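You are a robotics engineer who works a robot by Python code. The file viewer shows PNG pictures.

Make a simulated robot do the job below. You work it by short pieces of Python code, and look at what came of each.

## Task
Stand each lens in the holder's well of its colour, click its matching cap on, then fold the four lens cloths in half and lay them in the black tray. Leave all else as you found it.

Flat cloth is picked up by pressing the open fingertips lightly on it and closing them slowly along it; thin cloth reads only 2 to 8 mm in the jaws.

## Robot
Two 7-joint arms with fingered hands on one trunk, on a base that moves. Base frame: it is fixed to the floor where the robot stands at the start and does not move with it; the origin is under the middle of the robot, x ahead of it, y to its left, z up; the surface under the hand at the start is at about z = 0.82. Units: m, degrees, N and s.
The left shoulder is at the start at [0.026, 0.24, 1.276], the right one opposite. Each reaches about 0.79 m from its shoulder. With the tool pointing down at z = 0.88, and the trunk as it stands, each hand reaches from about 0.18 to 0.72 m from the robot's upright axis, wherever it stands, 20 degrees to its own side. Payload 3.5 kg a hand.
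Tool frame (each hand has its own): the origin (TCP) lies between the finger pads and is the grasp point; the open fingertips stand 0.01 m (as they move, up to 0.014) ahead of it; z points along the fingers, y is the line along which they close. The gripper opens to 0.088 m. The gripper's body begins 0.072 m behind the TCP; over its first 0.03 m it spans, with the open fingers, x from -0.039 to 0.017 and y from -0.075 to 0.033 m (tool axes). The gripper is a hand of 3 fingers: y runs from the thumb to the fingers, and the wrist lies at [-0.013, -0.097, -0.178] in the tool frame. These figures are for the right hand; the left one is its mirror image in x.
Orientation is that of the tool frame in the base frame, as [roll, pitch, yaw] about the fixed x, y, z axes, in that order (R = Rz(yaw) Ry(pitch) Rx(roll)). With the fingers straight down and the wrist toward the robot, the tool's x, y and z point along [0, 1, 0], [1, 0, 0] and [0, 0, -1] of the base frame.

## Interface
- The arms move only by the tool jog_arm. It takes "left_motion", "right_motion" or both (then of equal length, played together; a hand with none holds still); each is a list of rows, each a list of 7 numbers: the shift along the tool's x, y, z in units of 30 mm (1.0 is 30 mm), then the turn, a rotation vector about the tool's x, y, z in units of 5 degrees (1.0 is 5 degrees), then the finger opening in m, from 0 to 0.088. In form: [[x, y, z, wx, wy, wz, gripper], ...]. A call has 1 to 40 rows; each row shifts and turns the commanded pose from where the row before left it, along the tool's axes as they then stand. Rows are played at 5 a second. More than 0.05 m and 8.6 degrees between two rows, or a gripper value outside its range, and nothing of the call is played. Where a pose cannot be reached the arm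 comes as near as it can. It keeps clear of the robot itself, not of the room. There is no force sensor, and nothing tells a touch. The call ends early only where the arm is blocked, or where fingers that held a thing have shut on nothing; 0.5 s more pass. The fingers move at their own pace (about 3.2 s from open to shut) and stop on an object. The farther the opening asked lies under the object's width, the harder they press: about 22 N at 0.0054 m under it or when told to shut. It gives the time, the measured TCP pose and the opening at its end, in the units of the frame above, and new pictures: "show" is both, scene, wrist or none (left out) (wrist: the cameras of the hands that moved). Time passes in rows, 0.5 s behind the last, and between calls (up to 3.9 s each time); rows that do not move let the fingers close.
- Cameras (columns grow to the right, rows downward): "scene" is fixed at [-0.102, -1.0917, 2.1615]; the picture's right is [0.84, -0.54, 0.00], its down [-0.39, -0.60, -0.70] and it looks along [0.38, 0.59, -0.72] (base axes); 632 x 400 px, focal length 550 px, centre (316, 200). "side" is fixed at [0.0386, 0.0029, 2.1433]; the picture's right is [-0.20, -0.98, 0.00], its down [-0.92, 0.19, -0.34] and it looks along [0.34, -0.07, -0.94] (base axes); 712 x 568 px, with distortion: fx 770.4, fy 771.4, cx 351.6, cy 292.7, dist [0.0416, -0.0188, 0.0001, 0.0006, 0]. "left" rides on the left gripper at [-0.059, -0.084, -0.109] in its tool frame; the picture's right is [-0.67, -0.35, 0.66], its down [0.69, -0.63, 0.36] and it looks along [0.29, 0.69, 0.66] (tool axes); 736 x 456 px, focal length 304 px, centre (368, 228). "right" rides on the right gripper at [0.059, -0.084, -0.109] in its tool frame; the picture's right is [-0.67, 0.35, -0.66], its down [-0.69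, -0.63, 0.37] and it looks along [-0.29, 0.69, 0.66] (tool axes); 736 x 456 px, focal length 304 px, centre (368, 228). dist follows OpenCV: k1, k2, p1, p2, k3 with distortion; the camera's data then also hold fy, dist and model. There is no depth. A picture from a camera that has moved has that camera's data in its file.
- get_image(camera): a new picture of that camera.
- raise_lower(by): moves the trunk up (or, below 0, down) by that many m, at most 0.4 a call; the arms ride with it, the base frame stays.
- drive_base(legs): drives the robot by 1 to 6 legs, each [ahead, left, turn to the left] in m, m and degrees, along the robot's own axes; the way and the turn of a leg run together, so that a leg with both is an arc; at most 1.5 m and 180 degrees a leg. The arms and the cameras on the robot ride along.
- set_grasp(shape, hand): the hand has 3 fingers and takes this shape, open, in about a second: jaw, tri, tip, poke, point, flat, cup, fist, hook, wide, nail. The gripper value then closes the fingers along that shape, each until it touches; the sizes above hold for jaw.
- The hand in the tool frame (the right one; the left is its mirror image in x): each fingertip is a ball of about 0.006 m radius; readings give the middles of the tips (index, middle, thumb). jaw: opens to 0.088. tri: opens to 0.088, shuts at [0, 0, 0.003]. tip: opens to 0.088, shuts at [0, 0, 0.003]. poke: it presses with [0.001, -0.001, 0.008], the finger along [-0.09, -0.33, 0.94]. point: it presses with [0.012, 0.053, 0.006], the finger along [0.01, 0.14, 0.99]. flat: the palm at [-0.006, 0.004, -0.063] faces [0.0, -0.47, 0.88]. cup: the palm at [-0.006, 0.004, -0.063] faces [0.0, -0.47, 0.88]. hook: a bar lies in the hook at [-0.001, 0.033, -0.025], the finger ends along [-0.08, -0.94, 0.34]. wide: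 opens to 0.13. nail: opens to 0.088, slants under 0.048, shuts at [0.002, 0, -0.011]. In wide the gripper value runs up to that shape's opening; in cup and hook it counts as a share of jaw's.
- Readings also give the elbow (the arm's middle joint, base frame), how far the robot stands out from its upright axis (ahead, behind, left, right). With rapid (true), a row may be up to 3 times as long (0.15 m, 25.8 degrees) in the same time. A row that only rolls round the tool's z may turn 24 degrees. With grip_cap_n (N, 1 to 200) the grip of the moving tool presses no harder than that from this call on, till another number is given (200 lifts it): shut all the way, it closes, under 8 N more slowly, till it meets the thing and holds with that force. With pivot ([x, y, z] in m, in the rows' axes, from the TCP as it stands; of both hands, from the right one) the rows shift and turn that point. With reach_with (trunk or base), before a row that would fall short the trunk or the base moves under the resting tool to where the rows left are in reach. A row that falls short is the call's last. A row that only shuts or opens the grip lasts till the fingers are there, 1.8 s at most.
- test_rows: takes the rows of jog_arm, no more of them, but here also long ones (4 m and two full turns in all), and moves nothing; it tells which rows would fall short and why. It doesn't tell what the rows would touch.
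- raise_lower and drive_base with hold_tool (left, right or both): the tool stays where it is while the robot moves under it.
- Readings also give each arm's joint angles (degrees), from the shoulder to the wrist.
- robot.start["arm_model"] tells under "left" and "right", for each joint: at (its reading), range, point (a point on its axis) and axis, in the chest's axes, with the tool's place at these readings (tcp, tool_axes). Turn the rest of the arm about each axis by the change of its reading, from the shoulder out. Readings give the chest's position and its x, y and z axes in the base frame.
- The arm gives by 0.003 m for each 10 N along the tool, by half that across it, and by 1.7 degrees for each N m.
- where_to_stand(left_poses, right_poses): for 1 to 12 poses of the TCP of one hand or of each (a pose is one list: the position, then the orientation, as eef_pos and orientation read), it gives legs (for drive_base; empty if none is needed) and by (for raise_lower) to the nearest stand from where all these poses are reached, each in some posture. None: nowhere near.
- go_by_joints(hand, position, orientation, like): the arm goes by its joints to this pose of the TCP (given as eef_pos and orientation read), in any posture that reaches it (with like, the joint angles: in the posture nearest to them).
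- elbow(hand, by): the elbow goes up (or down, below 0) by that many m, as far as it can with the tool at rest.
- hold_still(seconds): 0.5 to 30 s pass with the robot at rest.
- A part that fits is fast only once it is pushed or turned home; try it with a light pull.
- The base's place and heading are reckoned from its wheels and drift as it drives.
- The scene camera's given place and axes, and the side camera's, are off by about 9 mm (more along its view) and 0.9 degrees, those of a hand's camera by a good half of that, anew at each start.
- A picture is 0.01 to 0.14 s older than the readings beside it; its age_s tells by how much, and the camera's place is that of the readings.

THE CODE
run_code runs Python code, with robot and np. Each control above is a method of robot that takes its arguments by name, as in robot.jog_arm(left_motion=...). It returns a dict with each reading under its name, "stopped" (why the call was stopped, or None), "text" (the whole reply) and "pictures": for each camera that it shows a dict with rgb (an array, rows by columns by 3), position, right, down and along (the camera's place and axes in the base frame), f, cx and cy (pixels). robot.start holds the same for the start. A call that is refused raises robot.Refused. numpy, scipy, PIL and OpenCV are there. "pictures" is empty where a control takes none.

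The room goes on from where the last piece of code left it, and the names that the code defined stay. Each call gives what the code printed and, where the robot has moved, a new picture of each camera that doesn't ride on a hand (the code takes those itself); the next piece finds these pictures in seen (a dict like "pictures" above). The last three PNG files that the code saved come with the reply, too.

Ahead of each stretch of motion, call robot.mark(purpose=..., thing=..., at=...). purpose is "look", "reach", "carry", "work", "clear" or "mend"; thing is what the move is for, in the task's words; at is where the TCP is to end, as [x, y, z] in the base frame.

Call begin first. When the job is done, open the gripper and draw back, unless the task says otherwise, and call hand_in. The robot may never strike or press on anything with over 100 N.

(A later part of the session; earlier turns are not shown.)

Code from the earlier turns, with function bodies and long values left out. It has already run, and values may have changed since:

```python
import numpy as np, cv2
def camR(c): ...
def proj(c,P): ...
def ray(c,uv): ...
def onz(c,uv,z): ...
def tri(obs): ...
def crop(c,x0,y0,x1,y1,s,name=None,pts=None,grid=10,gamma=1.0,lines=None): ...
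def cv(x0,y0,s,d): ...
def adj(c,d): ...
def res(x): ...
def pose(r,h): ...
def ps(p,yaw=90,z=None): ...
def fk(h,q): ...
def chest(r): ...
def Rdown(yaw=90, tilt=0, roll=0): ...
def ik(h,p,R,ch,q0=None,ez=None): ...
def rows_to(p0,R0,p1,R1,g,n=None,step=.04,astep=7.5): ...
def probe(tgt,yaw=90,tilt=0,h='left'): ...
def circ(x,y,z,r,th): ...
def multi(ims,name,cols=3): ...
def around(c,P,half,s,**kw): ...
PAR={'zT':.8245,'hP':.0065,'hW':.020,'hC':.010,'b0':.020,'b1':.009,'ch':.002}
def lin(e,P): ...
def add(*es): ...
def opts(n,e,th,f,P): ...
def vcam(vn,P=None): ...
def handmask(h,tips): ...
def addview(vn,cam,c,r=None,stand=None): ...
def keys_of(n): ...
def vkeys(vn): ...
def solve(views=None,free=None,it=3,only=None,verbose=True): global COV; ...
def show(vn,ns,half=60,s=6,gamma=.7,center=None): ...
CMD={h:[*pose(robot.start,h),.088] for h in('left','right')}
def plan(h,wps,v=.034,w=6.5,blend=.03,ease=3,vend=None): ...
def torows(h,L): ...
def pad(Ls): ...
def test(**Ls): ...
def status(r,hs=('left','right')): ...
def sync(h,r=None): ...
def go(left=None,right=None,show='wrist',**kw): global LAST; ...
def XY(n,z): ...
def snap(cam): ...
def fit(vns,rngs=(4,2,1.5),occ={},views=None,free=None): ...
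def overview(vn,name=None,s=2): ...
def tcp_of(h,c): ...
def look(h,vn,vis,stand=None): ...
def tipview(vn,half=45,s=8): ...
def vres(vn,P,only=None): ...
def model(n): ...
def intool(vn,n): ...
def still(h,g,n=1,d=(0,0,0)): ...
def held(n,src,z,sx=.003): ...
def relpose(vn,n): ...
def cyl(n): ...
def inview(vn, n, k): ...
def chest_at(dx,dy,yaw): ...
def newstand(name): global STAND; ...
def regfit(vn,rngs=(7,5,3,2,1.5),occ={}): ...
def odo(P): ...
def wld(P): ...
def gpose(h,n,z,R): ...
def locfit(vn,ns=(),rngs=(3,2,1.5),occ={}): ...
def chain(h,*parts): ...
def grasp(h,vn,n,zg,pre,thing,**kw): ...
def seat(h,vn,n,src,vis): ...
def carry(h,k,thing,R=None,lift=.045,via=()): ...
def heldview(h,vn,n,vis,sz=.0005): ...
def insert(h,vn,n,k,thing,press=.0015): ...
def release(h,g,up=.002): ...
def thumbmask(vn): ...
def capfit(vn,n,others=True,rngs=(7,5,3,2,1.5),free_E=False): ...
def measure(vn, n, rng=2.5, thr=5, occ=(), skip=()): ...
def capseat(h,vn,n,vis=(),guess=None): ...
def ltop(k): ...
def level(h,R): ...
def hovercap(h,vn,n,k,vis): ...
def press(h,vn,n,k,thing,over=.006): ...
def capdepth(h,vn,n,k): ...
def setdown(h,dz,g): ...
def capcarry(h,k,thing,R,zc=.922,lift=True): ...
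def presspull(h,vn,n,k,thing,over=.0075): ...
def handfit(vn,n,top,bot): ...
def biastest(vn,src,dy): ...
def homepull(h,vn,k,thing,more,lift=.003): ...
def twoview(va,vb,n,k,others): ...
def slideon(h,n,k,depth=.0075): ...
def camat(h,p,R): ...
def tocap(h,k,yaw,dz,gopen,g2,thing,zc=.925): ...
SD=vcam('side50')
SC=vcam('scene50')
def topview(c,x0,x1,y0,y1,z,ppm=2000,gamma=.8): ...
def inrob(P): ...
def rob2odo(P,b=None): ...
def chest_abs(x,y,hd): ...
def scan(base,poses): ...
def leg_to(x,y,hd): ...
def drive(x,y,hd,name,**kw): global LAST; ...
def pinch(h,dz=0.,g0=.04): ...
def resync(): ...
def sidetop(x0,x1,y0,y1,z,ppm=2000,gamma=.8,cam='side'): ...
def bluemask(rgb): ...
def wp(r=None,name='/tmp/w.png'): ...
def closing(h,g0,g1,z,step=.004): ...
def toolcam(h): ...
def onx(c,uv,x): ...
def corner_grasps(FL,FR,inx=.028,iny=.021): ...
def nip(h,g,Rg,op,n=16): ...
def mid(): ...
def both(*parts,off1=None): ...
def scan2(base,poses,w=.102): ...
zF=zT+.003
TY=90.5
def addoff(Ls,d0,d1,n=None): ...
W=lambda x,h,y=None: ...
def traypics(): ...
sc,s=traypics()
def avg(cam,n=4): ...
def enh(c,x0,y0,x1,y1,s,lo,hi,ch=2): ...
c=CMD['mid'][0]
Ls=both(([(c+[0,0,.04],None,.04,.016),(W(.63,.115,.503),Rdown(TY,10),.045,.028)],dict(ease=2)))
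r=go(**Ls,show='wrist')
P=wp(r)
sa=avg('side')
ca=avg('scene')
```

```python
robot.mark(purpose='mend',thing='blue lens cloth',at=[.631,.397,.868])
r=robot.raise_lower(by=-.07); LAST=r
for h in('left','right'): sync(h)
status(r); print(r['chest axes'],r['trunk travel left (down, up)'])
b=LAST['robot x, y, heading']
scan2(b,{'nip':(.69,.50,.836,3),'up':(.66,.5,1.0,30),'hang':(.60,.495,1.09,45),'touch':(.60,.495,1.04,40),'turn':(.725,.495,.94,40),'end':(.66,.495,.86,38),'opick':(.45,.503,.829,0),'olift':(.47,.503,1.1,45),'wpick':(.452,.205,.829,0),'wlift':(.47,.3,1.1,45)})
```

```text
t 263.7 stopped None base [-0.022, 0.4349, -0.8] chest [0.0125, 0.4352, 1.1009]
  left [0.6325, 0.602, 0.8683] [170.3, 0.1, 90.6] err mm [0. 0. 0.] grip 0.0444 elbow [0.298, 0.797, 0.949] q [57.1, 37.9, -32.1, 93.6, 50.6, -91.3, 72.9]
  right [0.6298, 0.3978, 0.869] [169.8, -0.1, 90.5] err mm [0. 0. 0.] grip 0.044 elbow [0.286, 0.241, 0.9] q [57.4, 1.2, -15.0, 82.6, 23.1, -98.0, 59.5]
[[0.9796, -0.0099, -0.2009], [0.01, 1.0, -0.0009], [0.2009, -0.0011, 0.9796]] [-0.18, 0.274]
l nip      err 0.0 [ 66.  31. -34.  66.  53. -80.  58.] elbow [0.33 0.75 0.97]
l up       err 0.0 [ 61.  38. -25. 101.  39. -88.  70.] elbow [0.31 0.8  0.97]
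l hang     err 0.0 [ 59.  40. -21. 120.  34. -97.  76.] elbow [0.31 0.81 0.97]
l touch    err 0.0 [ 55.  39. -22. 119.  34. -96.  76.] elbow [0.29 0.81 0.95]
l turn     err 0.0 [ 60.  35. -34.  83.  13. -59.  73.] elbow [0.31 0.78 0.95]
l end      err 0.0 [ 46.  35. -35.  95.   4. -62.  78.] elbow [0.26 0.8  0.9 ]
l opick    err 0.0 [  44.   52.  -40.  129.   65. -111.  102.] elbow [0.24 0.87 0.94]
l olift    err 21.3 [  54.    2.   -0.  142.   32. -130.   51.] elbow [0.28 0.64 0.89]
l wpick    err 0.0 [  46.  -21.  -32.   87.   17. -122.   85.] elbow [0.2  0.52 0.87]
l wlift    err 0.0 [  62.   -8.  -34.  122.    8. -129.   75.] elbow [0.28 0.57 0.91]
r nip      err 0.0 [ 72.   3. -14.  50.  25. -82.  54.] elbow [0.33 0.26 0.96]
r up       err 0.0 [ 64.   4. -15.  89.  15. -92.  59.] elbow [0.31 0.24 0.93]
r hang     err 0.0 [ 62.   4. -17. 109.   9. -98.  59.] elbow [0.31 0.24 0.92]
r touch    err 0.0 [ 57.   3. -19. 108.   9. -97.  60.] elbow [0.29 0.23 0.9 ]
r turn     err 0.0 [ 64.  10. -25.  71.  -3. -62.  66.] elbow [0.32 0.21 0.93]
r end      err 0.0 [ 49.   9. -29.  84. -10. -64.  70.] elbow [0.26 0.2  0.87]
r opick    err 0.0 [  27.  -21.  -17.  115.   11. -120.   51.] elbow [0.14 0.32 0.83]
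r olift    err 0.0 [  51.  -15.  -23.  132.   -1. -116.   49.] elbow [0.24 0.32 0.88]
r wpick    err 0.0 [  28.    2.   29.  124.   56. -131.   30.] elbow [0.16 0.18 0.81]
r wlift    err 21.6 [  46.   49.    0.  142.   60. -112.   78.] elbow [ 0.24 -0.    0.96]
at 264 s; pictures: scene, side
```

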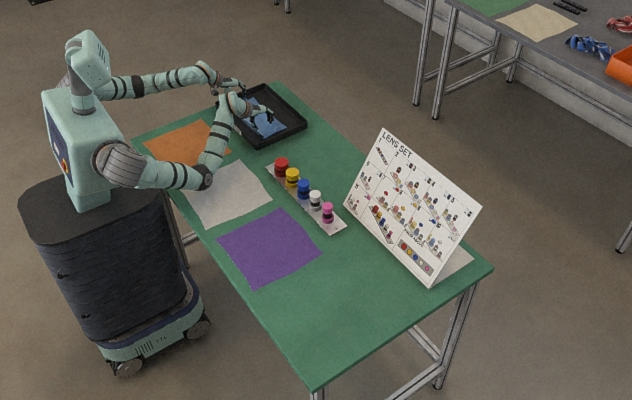

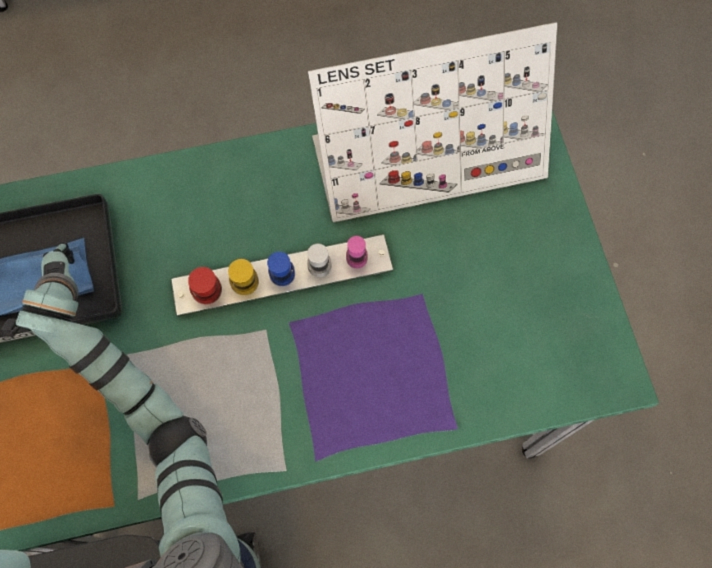

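```python
for h in CMD: CMD[h][2]=.045
G={'left':np.array([.680,.600,.8378]),'right':np.array([.697,.408,.8378])}
Rg=Rdown(92,3)
Ls={}
for h in G:
    g=odo(G[h]); Ls[h]=chain(h,([(g+[-.004,0,.028],Rg,.042,.018),(g+[0,0,.012],Rg,.04,.01),(g,None,None,.006)],dict(ease=2)))
Ls=pad(Ls)
for h in G: Ls[h]=Ls[h]+[(odo(G[h]),Rg,0)]*12
print(test(**Ls))
robot.mark(purpose='mend',thing='blue lens cloth',at=list(map(float,odo(G['right']))))
r=go(**Ls,show='wrist',grip_cap_n=7)
print(r['left_fingertips'],r['right_fingertips'])
P=wp(r)
multi([crop(P['left'],300,220,480,400,4,gamma=.8),crop(P['right'],256,220,436,400,4,gamma=.8)],'/tmp/w2.png',2)
```

```text
([21, 21], ['every row is in reach'])
t 270.2 stopped None base [-0.0221, 0.4349, -0.8] chest [0.0129, 0.4349, 1.101]
  left [0.6826, 0.5961, 0.8368] [176.8, 0.0, 91.9] err mm [ 0.6 -0.9 -1. ] grip 0.0 elbow [0.329, 0.752, 0.969] q [65.6, 31.2, -34.4, 70.1, 51.9, -83.4, 63.7]
  right [0.7009, 0.4046, 0.8362] [177.2, 0.0, 91.8] err mm [ 1.9 -0.4 -1.6] grip 0.0 elbow [0.341, 0.2501, 0.988] q [76.5, 5.8, -22.8, 44.3, 33.0, -77.1, 54.6]
[[-0.0054, 0.0021, 0.0041], [0.0103, 0.0009, 0.0043], [0.0018, -0.0067, 0.0044]] [[0.0064, 0.0029, 0.0034], [-0.0103, 0.0017, 0.0035], [-0.0002, -0.0097, 0.0027]]
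at 270 s; pictures: scene, side, w.png, w2.png
```

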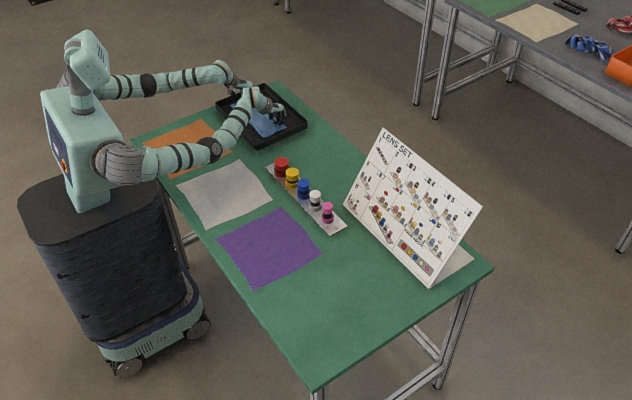

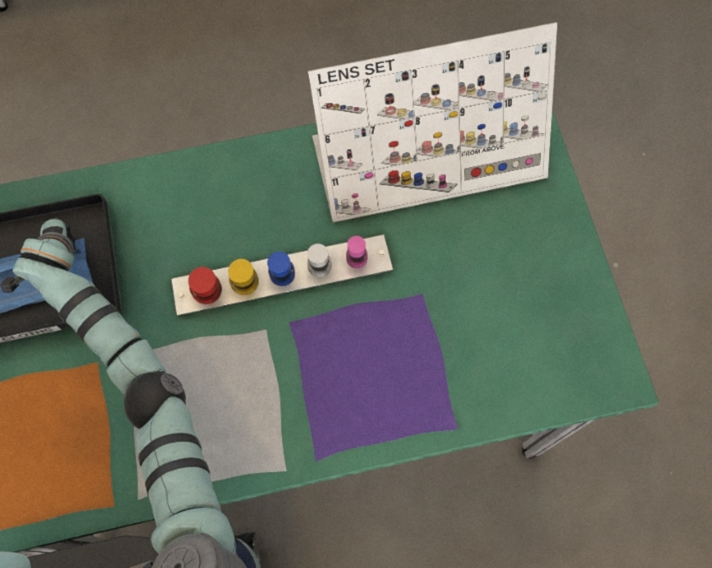

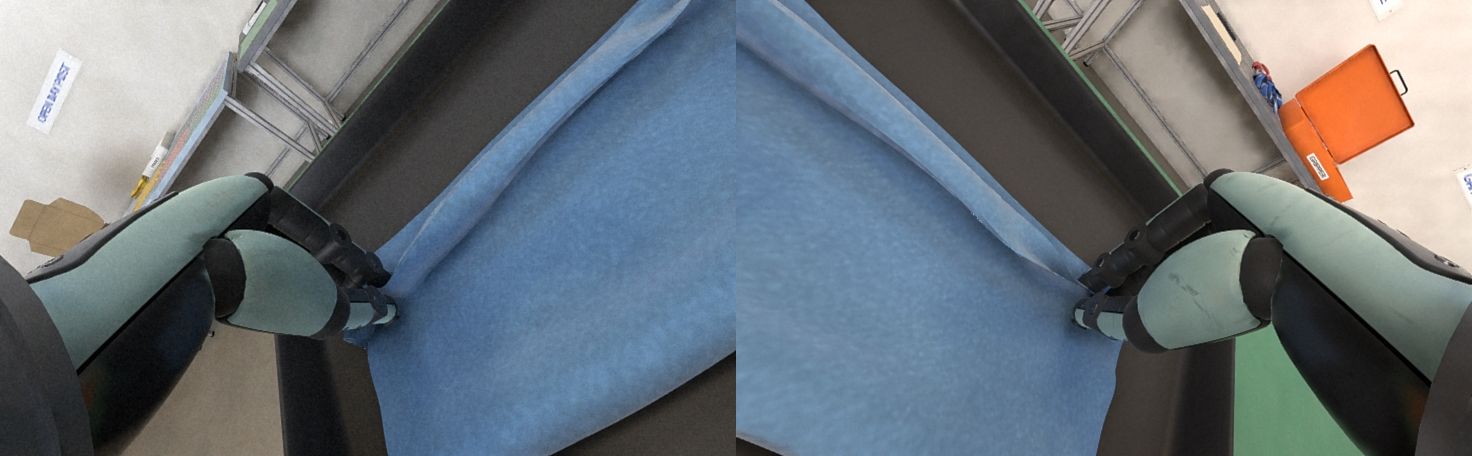

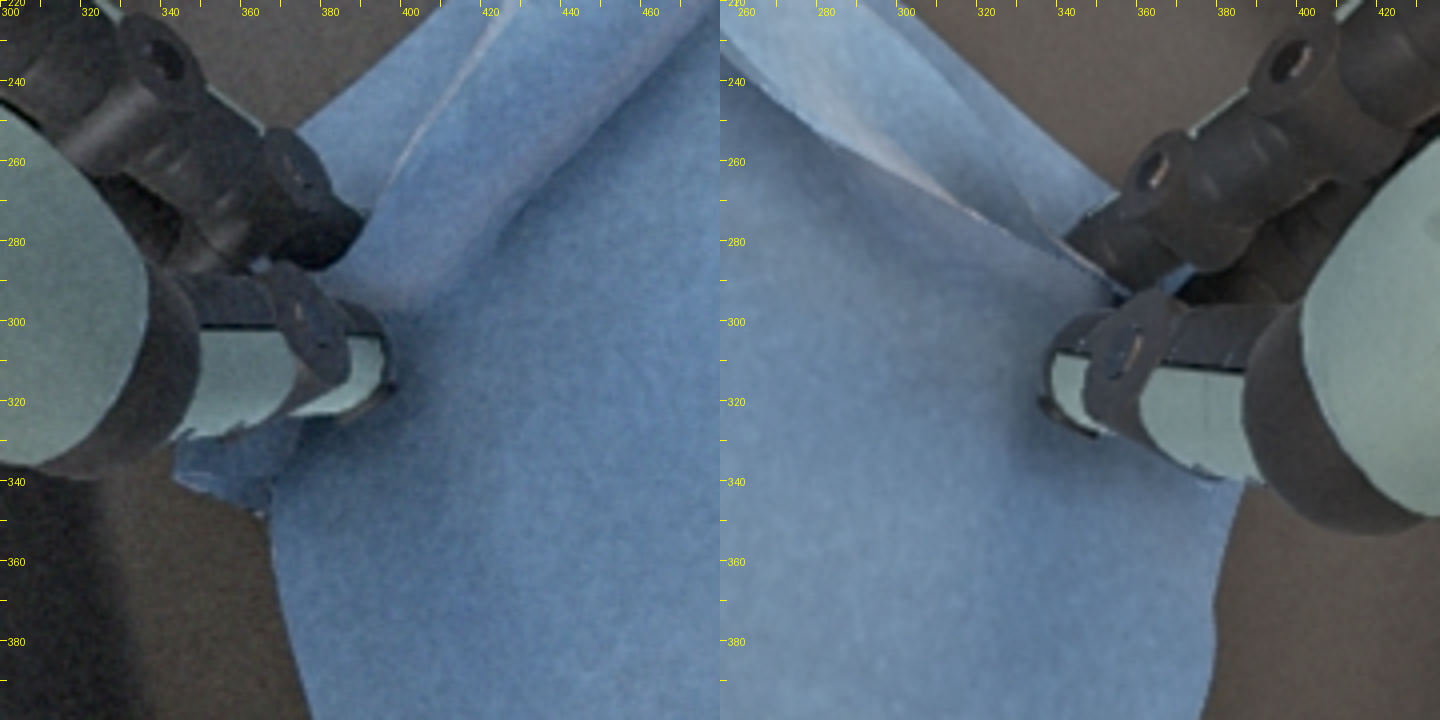

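```python
off=mid(); print(off['left'][0]); c=CMD['mid'][0]
Ls=both(([(c+[0,0,.015],None,0,.006),(c+[-.015,0,.065],Rdown(91,13),0,.016)],dict(ease=2)),off1={'left':[.0962,-.002,0],'right':[-.0962,.002,0]})
robot.mark(purpose='mend',thing='blue lens cloth',at=list(map(float,Ls['right'][-1][0])))
r=go(**Ls,show='wrist')
print(r['left_fingertips'],r['right_fingertips'])
P=wp(r); sc,s=traypics()
```

```text
[ 0.0962 -0.0051 -0.0003]
t 272.3 stopped None base [-0.0221, 0.4349, -0.8] chest [0.0135, 0.4349, 1.0999]
  left [0.6725, 0.5962, 0.9008] [166.8, -0.1, 91.0] err mm [ 0.6 -1.  -1.6] grip 0.0 elbow [0.32, 0.779, 0.969] q [63.4, 35.9, -31.8, 85.8, 48.4, -87.6, 69.4]
  right [0.68, 0.4039, 0.9013] [167.4, 0.2, 90.8] err mm [ 0.9 -0.9 -1.9] grip 0.0 elbow [0.335, 0.213, 0.965] q [71.1, 11.9, -27.9, 69.7, 34.1, -89.9, 67.5]
[[-0.0054, 0.0021, 0.0041], [0.0103, 0.0009, 0.0043], [0.0018, -0.0067, 0.0044]] [[0.0064, 0.0029, 0.0034], [-0.0103, 0.0017, 0.0035], [-0.0002, -0.0097, 0.0027]]
at 273 s; pictures: scene, side, w.png, tr.png
```

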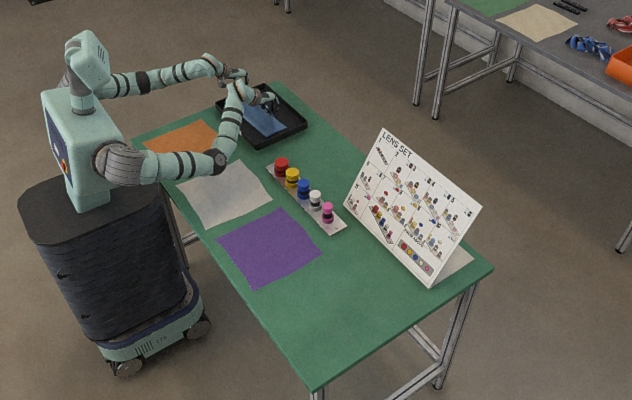

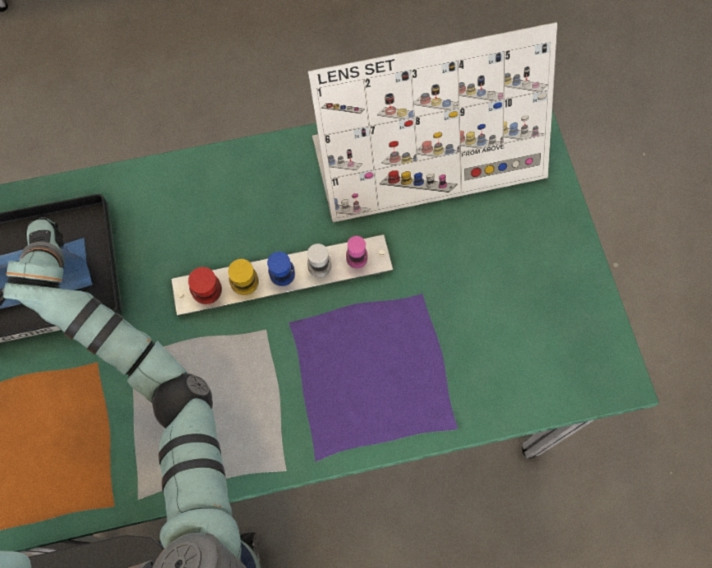

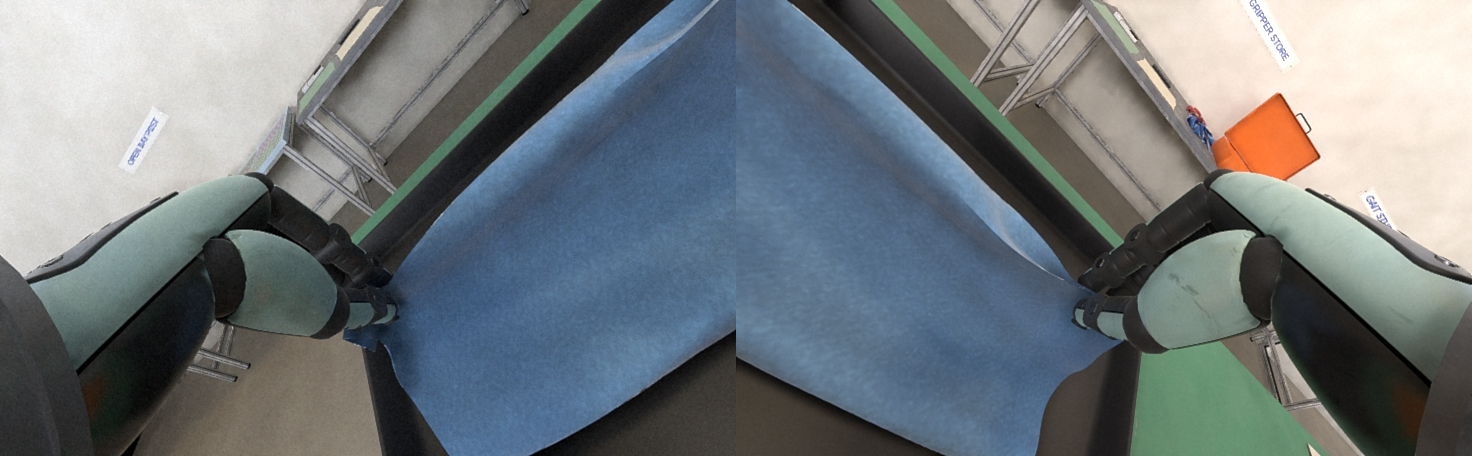

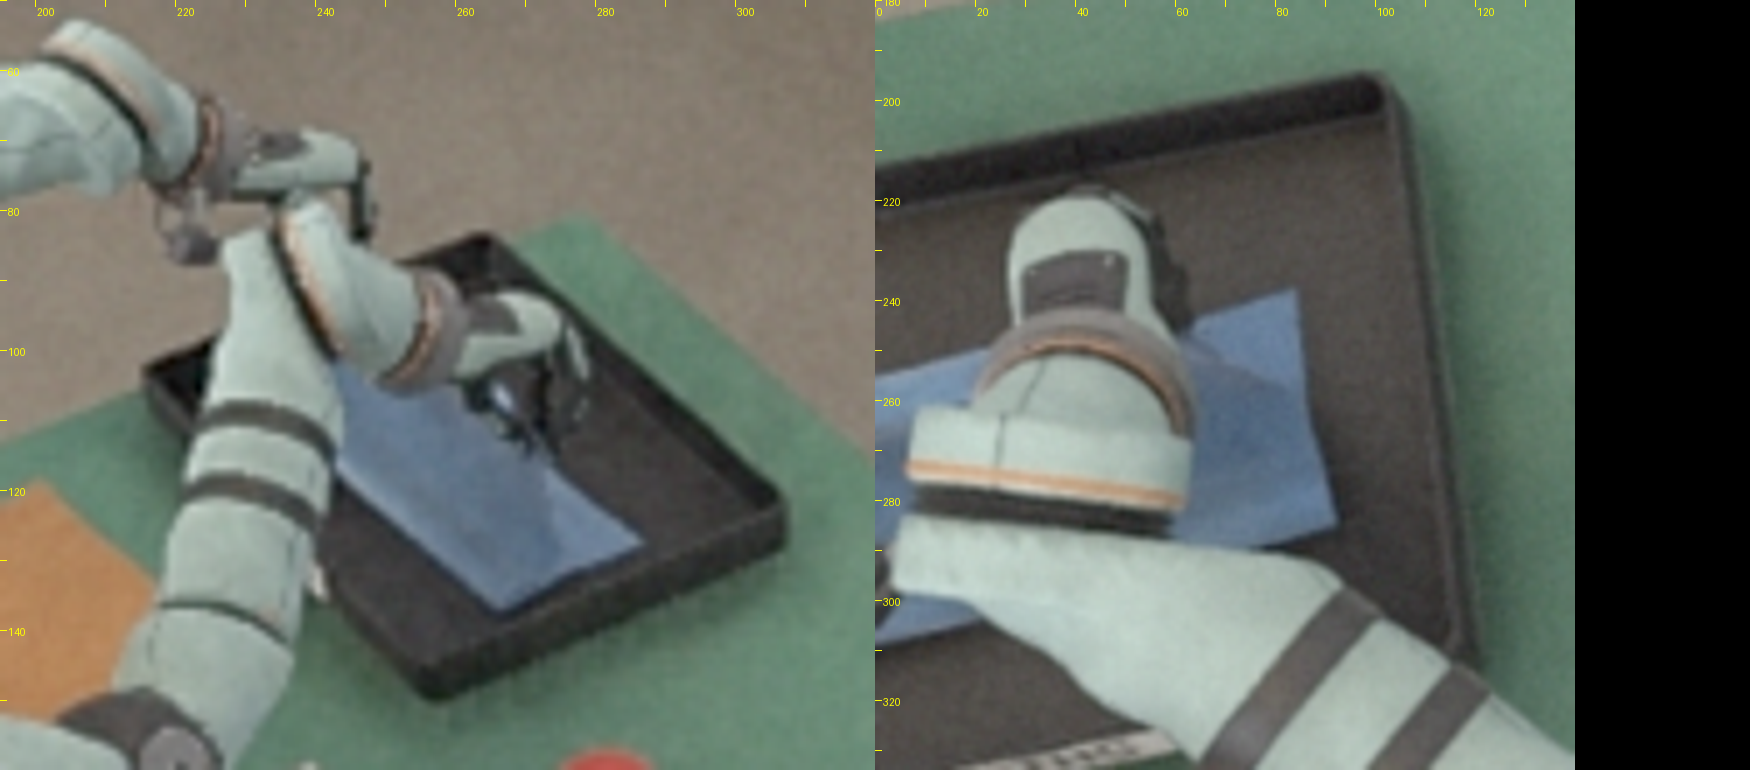

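```python
PAR['SD0']=0.; PAR['SD1']=.007; zF=.8245
off=mid(); w=.0962
Ls=both(([(W(.64,.14),Rdown(TY,30),0,.025),(W(.612,.185),Rdown(TY,42),0,.025)],dict(ease=2.5)),off1={'left':[w,0,0],'right':[-w,0,0]})
robot.mark(purpose='mend',thing='blue lens cloth',at=list(map(float,Ls['right'][-1][0]+[0,0,.07])))
r=go(**Ls,show='none')
if not r['stopped']:
    r=robot.raise_lower(by=.07); LAST=r
    for h in('left','right'): sync(h)
    status(r)
P=wp(); sc=snap('scene'); s=snap('side')
multi([crop(sc,185,30,315,160,7,gamma=.7),crop(s,0,180,140,334,6,gamma=.7)],'/tmp/tr.png',2)
```

```text
t 274.8 stopped None base [-0.0221, 0.4349, -0.8] chest [0.0126, 0.4348, 1.1002]
  left [0.6109, 0.5842, 1.0083] [137.8, 0.1, 90.6] err mm [-0.3 -1.  -1.2] grip 0.0 elbow [0.286, 0.815, 0.946] q [54.2, 40.8, -29.7, 116.8, 24.6, -89.6, 81.6]
  right [0.6141, 0.3923, 1.0079] [138.1, 0.0, 90.6] err mm [ 1.3 -0.5 -1.6] grip 0.0 elbow [0.306, 0.165, 0.921] q [59.9, 18.1, -32.2, 106.1, 13.7, -94.2, 76.8]
t 276.6 stopped None base [-0.0222, 0.4349, -0.8] chest [-0.0145, 0.435, 1.1739]
  left [0.6114, 0.5836, 1.0765] [137.7, -0.1, 90.2] err mm [0. 0. 0.] grip 0.0 elbow [0.237, 0.699, 0.947] q [42.2, 11.6, -8.2, 109.1, 12.1, -78.4, 45.6]
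  right [0.6143, 0.392, 1.0763] [138.3, 0.2, 90.6] err mm [0. 0. 0.] grip 0.0 elbow [0.229, 0.277, 0.958] q [47.3, -9.0, -9.3, 98.4, -6.1, -74.3, 41.3]
at 278 s; pictures: scene, side, w.png, tr.png
```

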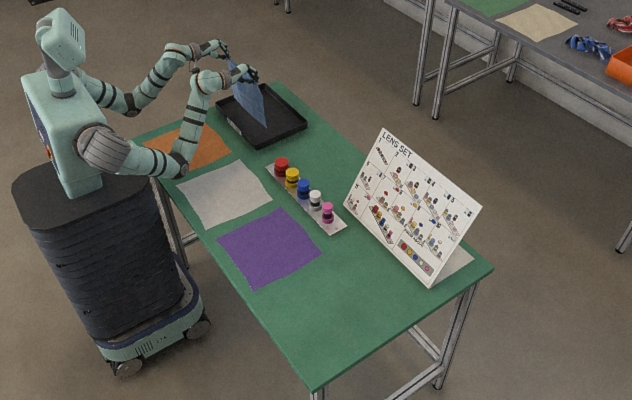

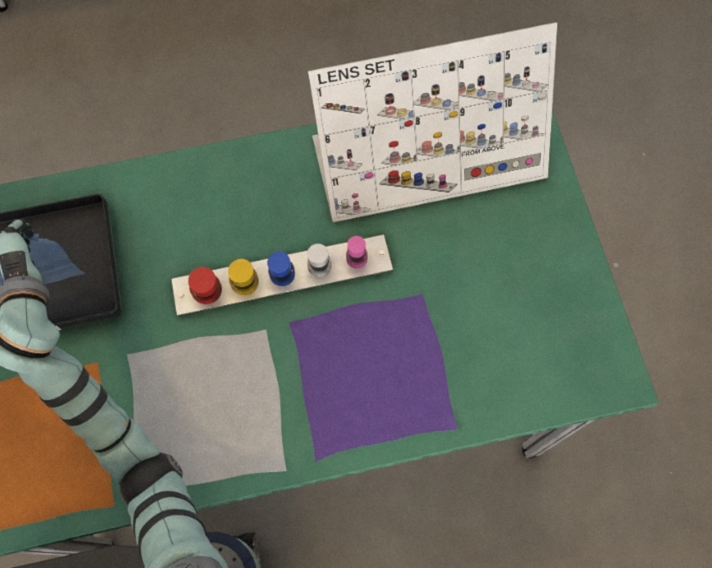

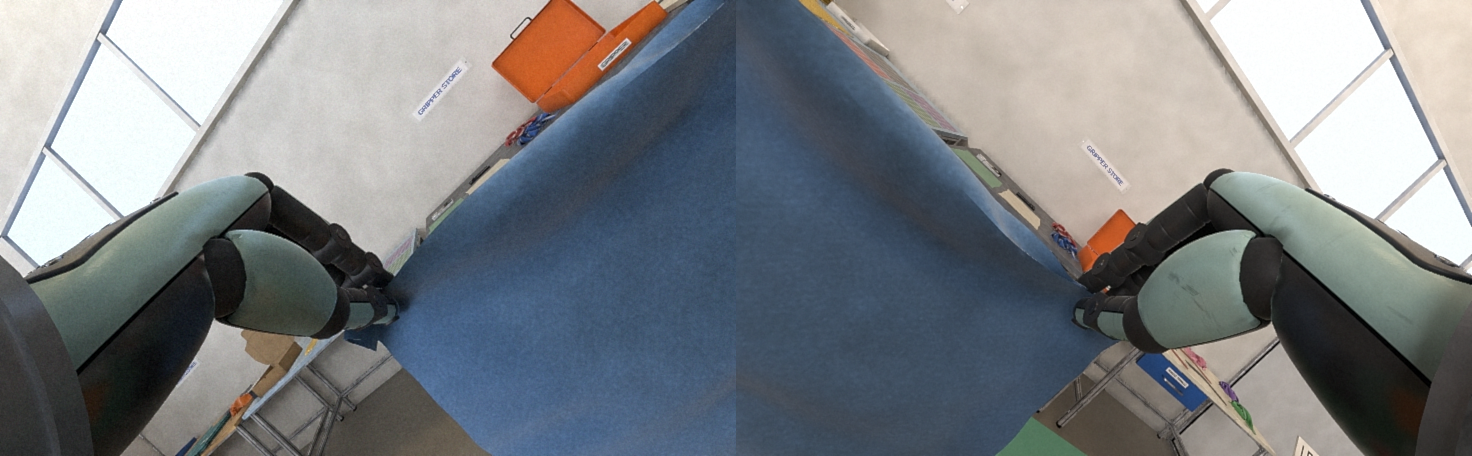

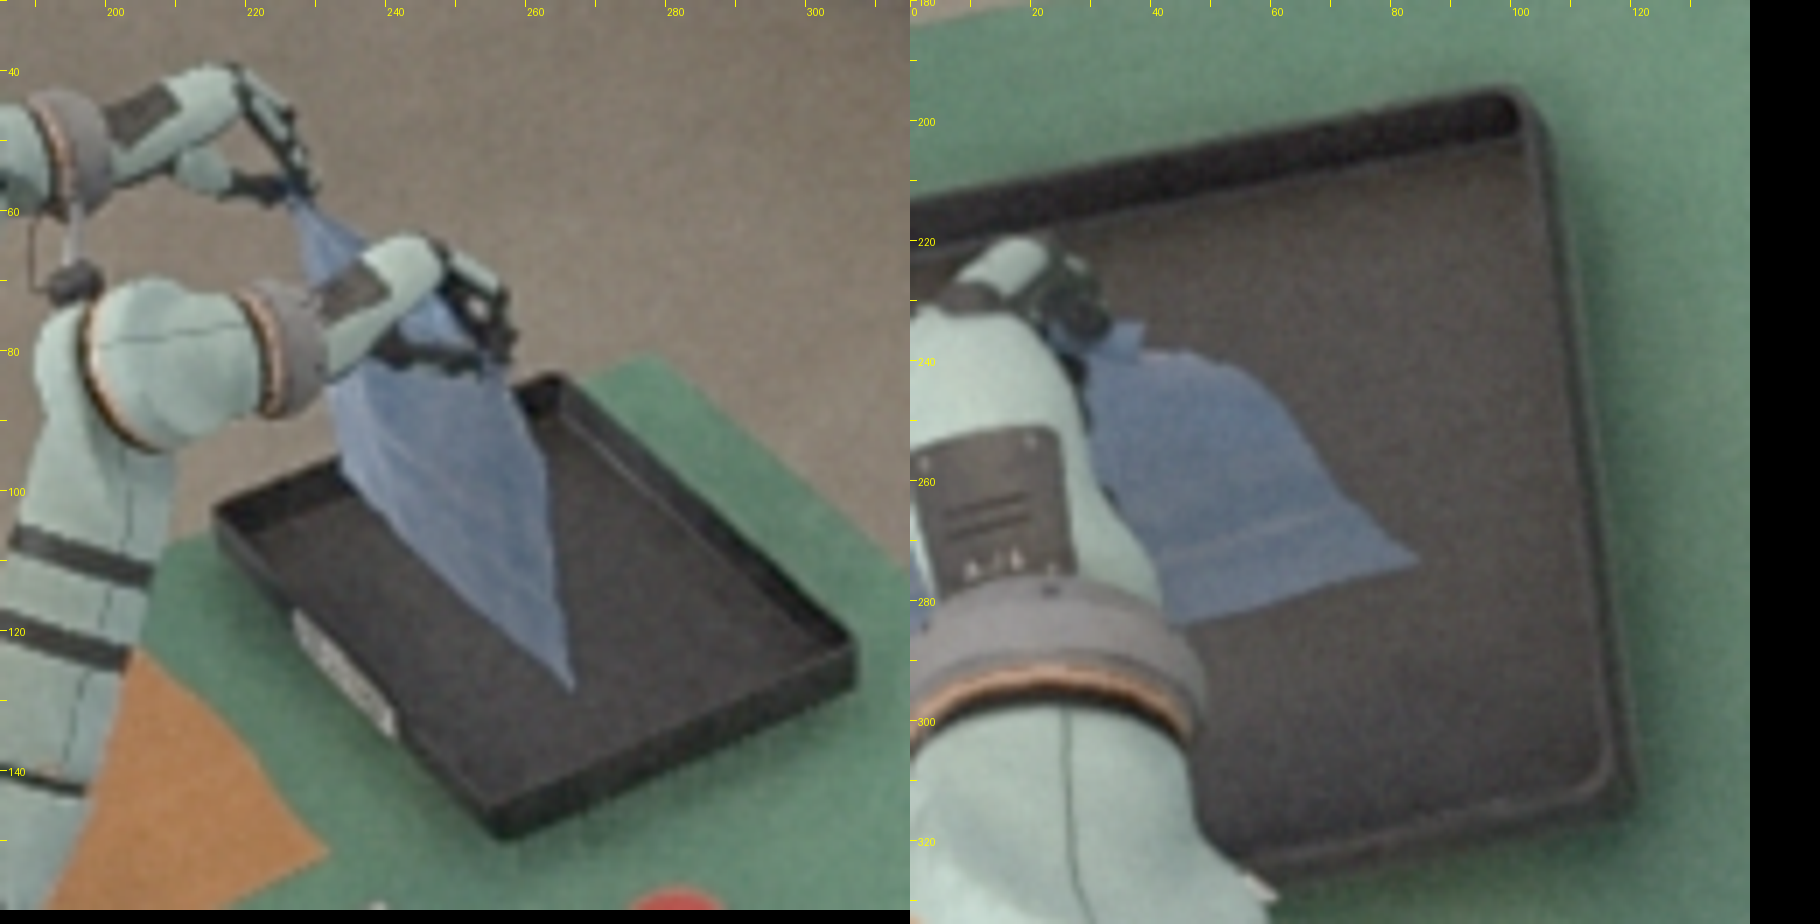

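```python
def hang(uvS,uvR,uvL):
    BR=tri([(SD,uvS),(SC,uvR)]); zs=np.arange(.82,.96,.001); B=np.array([onz(SC,[uvL],z)[0] for z in zs]); BL=B[np.argmin(np.abs(np.linalg.norm(B-BR,axis=1)-.2495))]
    pl,pr=[wld(pose(LAST,h)[0]) for h in('left','right')]
    print('BR',BR,'rel',BR-pr,'\nBL',BL,'rel',BL-pl); return BR,BL
hang((85.7,273.3),(267,129.3),(234,97))
scan2(LAST['robot x, y, heading'],{'hang':(.61,.49,1.076,42),'touch':(.605,.49,1.04,40),'turn':(.725,.49,.94,40),'end':(.66,.49,.86,38)})
```

```text
BR [0.6316 0.3741 0.8615] rel [ 0.0173 -0.0249 -0.2148] 
BL [0.6233 0.6229 0.867 ] rel [ 0.0119  0.0323 -0.2095]
l hang     err 0.0 [ 42.  13.  -7. 109.  14. -78.  45.] elbow [0.24 0.71 0.95]
l touch    err 0.0 [ 38.  13.  -9. 109.  12. -75.  45.] elbow [0.22 0.71 0.93]
l turn     err 0.0 [ 49.  13. -13.  66.  -6. -39.  49.] elbow [0.27 0.7  0.97]
l end      err 0.0 [ 35.  10. -13.  76. -14. -37.  52.] elbow [0.2  0.7  0.92]
r hang     err 0.0 [ 46.  -9.  -9.  99.  -7. -74.  42.] elbow [0.23 0.28 0.95]
r touch    err 0.0 [ 42.  -9. -11.  99.  -8. -72.  43.] elbow [0.21 0.27 0.94]
r turn     err 0.0 [ 58.  -2. -12.  52. -27. -39.  62.] elbow [0.28 0.26 1.  ]
r end      err 0.0 [ 42.  -4. -16.  64. -33. -40.  64.] elbow [0.22 0.25 0.94]
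at 278 s; pictures: none, as the robot has not moved
```

```python
for h in('left','right'): CMD[h][2]=0
off=mid()
Ls=both(([(W(.610,.233,.493),Rdown(TY,41),0,.011),(W(.620,.211,.493),Rdown(TY,40),0,.010),(W(.655,.178,.493),Rdown(TY,40),0,.013),(W(.725,.106,.493),Rdown(TY,38),0,.015)],dict(ease=2.5)),off1={'left':[w,0,0],'right':[-w,0,0]})
Ls=addoff(Ls,[0,0,0],[0,0,-.005],4)
print(test(**Ls))
robot.mark(purpose='carry',thing='blue lens cloth',at=list(map(float,Ls['right'][-1][0])))
r=go(**Ls,show='wrist')
P=wp(r); sc,s=traypics()
vl=look('left','D_l4',[]); vr=look('right','D_r4',[])
multi([topview(vcam('D_l4'),.57,.8,.42,.66,zF,3000),topview(vcam('D_r4'),.57,.8,.35,.59,zF,3000)],'/tmp/tv2.png',2)
```

```text
([17, 17], ['every row is in reach'])
t 282.1 stopped None base [-0.0221, 0.4349, -0.8] chest [-0.0132, 0.4349, 1.1738]
  left [0.7234, 0.5832, 0.9294] [141.8, 0.1, 90.4] err mm [-0.8  1.   1.4] grip 0.0 elbow [0.266, 0.694, 0.976] q [49.7, 13.3, -14.9, 65.5, -6.0, -41.5, 52.4]
  right [0.7263, 0.3901, 0.9351] [142.3, 0.0, 90.6] err mm [0.5 0.3 2.1] grip 0.0 elbow [0.296, 0.219, 1.021] q [62.6, 8.4, -33.6, 52.0, -10.5, -47.0, 76.5]
D_l4 tcp [0.7236 0.5831 0.9291] minus cmd mm [-0.5  0.9  1.1] deg [-0.23  0.02  0.12]
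D_r4 tcp [0.7267 0.3904 0.9353] minus cmd mm [0.9 0.6 2.3] deg [ 0.21  0.05 -0.07]
at 283 s; pictures: scene, side, w.png, tr.png, tv2.png
```

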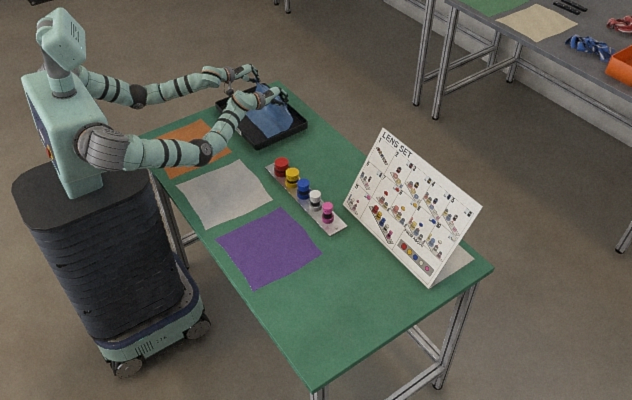

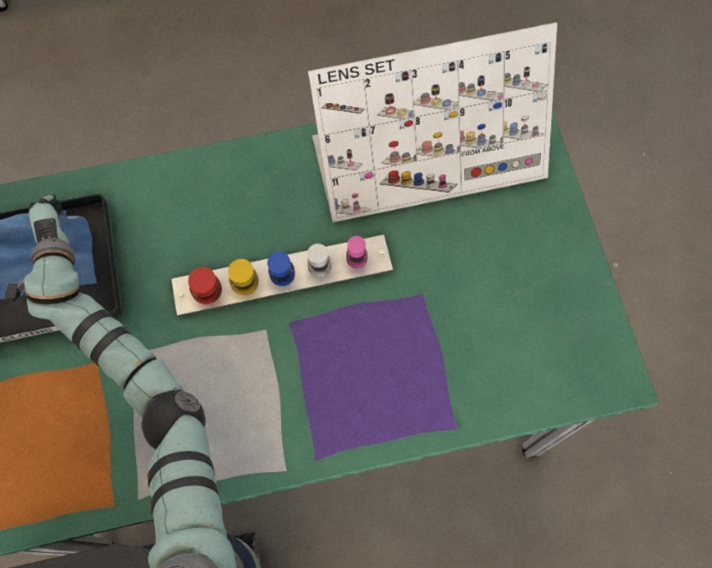

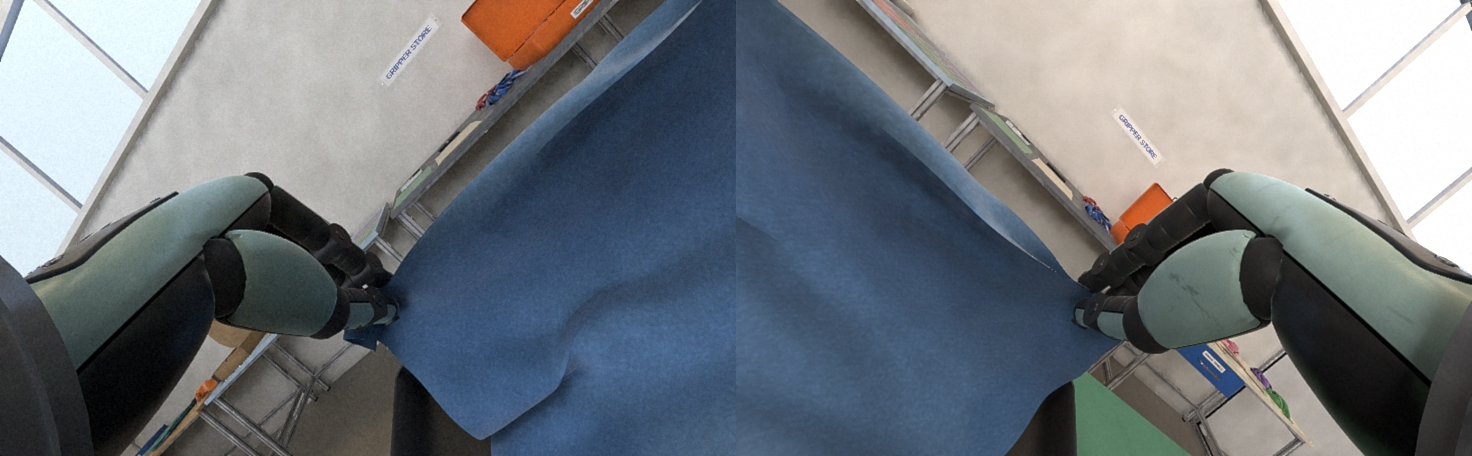

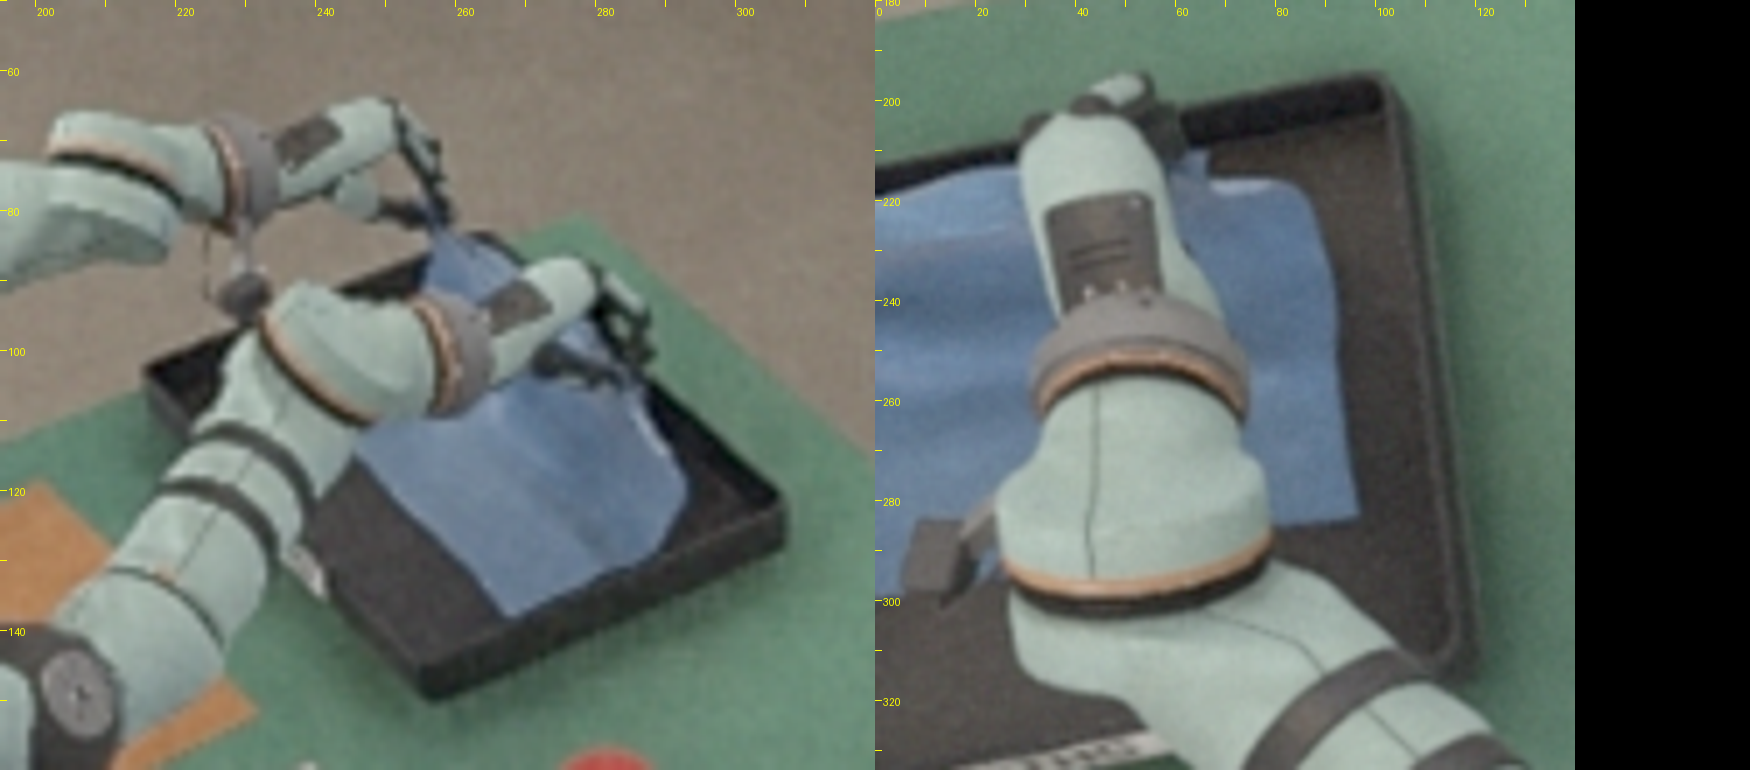

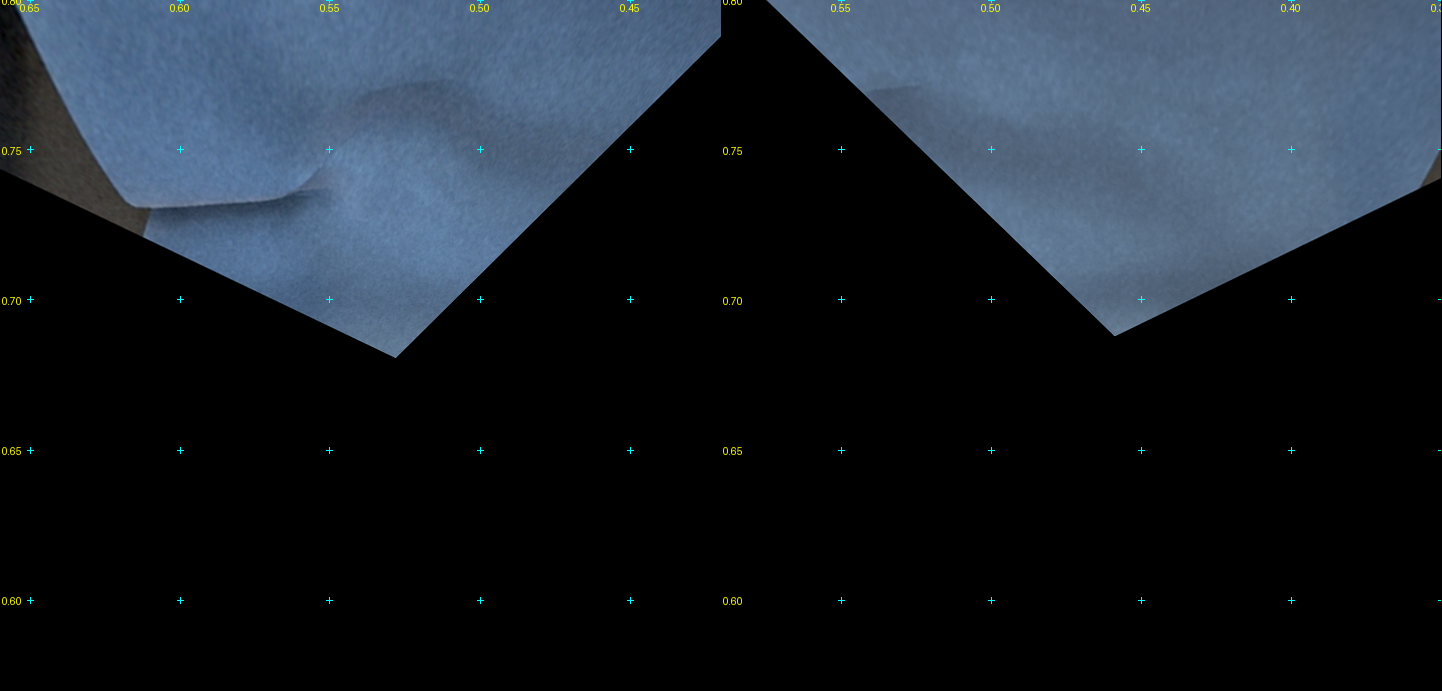

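```python
print('side',onz(SD,[(96.8,282.5),(80,284),(22,296)],zF))
print('scene',onz(SC,[(268,138.5),(262,131),(252,121.5),(246,115.5)],zF))
print(tri([(SD,(96.8,282.5)),(SC,(268,138.5))]))
crop(P['left'],360,300,660,456,4,'/tmp/w2.png',gamma=.7)
sa=avg('side'); ca=avg('scene')
multi([enh(sa,0,205,105,305,8,60,170),enh(ca,235,85,300,145,13,60,170)],'/tmp/e.png',2)
```

```text
side [[0.6274 0.3667 0.8245]
 [0.6307 0.3968 0.8245]
 [0.6287 0.5011 0.8245]]
scene [[0.6265 0.365  0.8245]
 [0.6304 0.4174 0.8245]
 [0.6278 0.4917 0.8245]
 [0.6271 0.5395 0.8245]]
[0.6279 0.3673 0.8225]
at 283 s; pictures: w2.png, e.png
```

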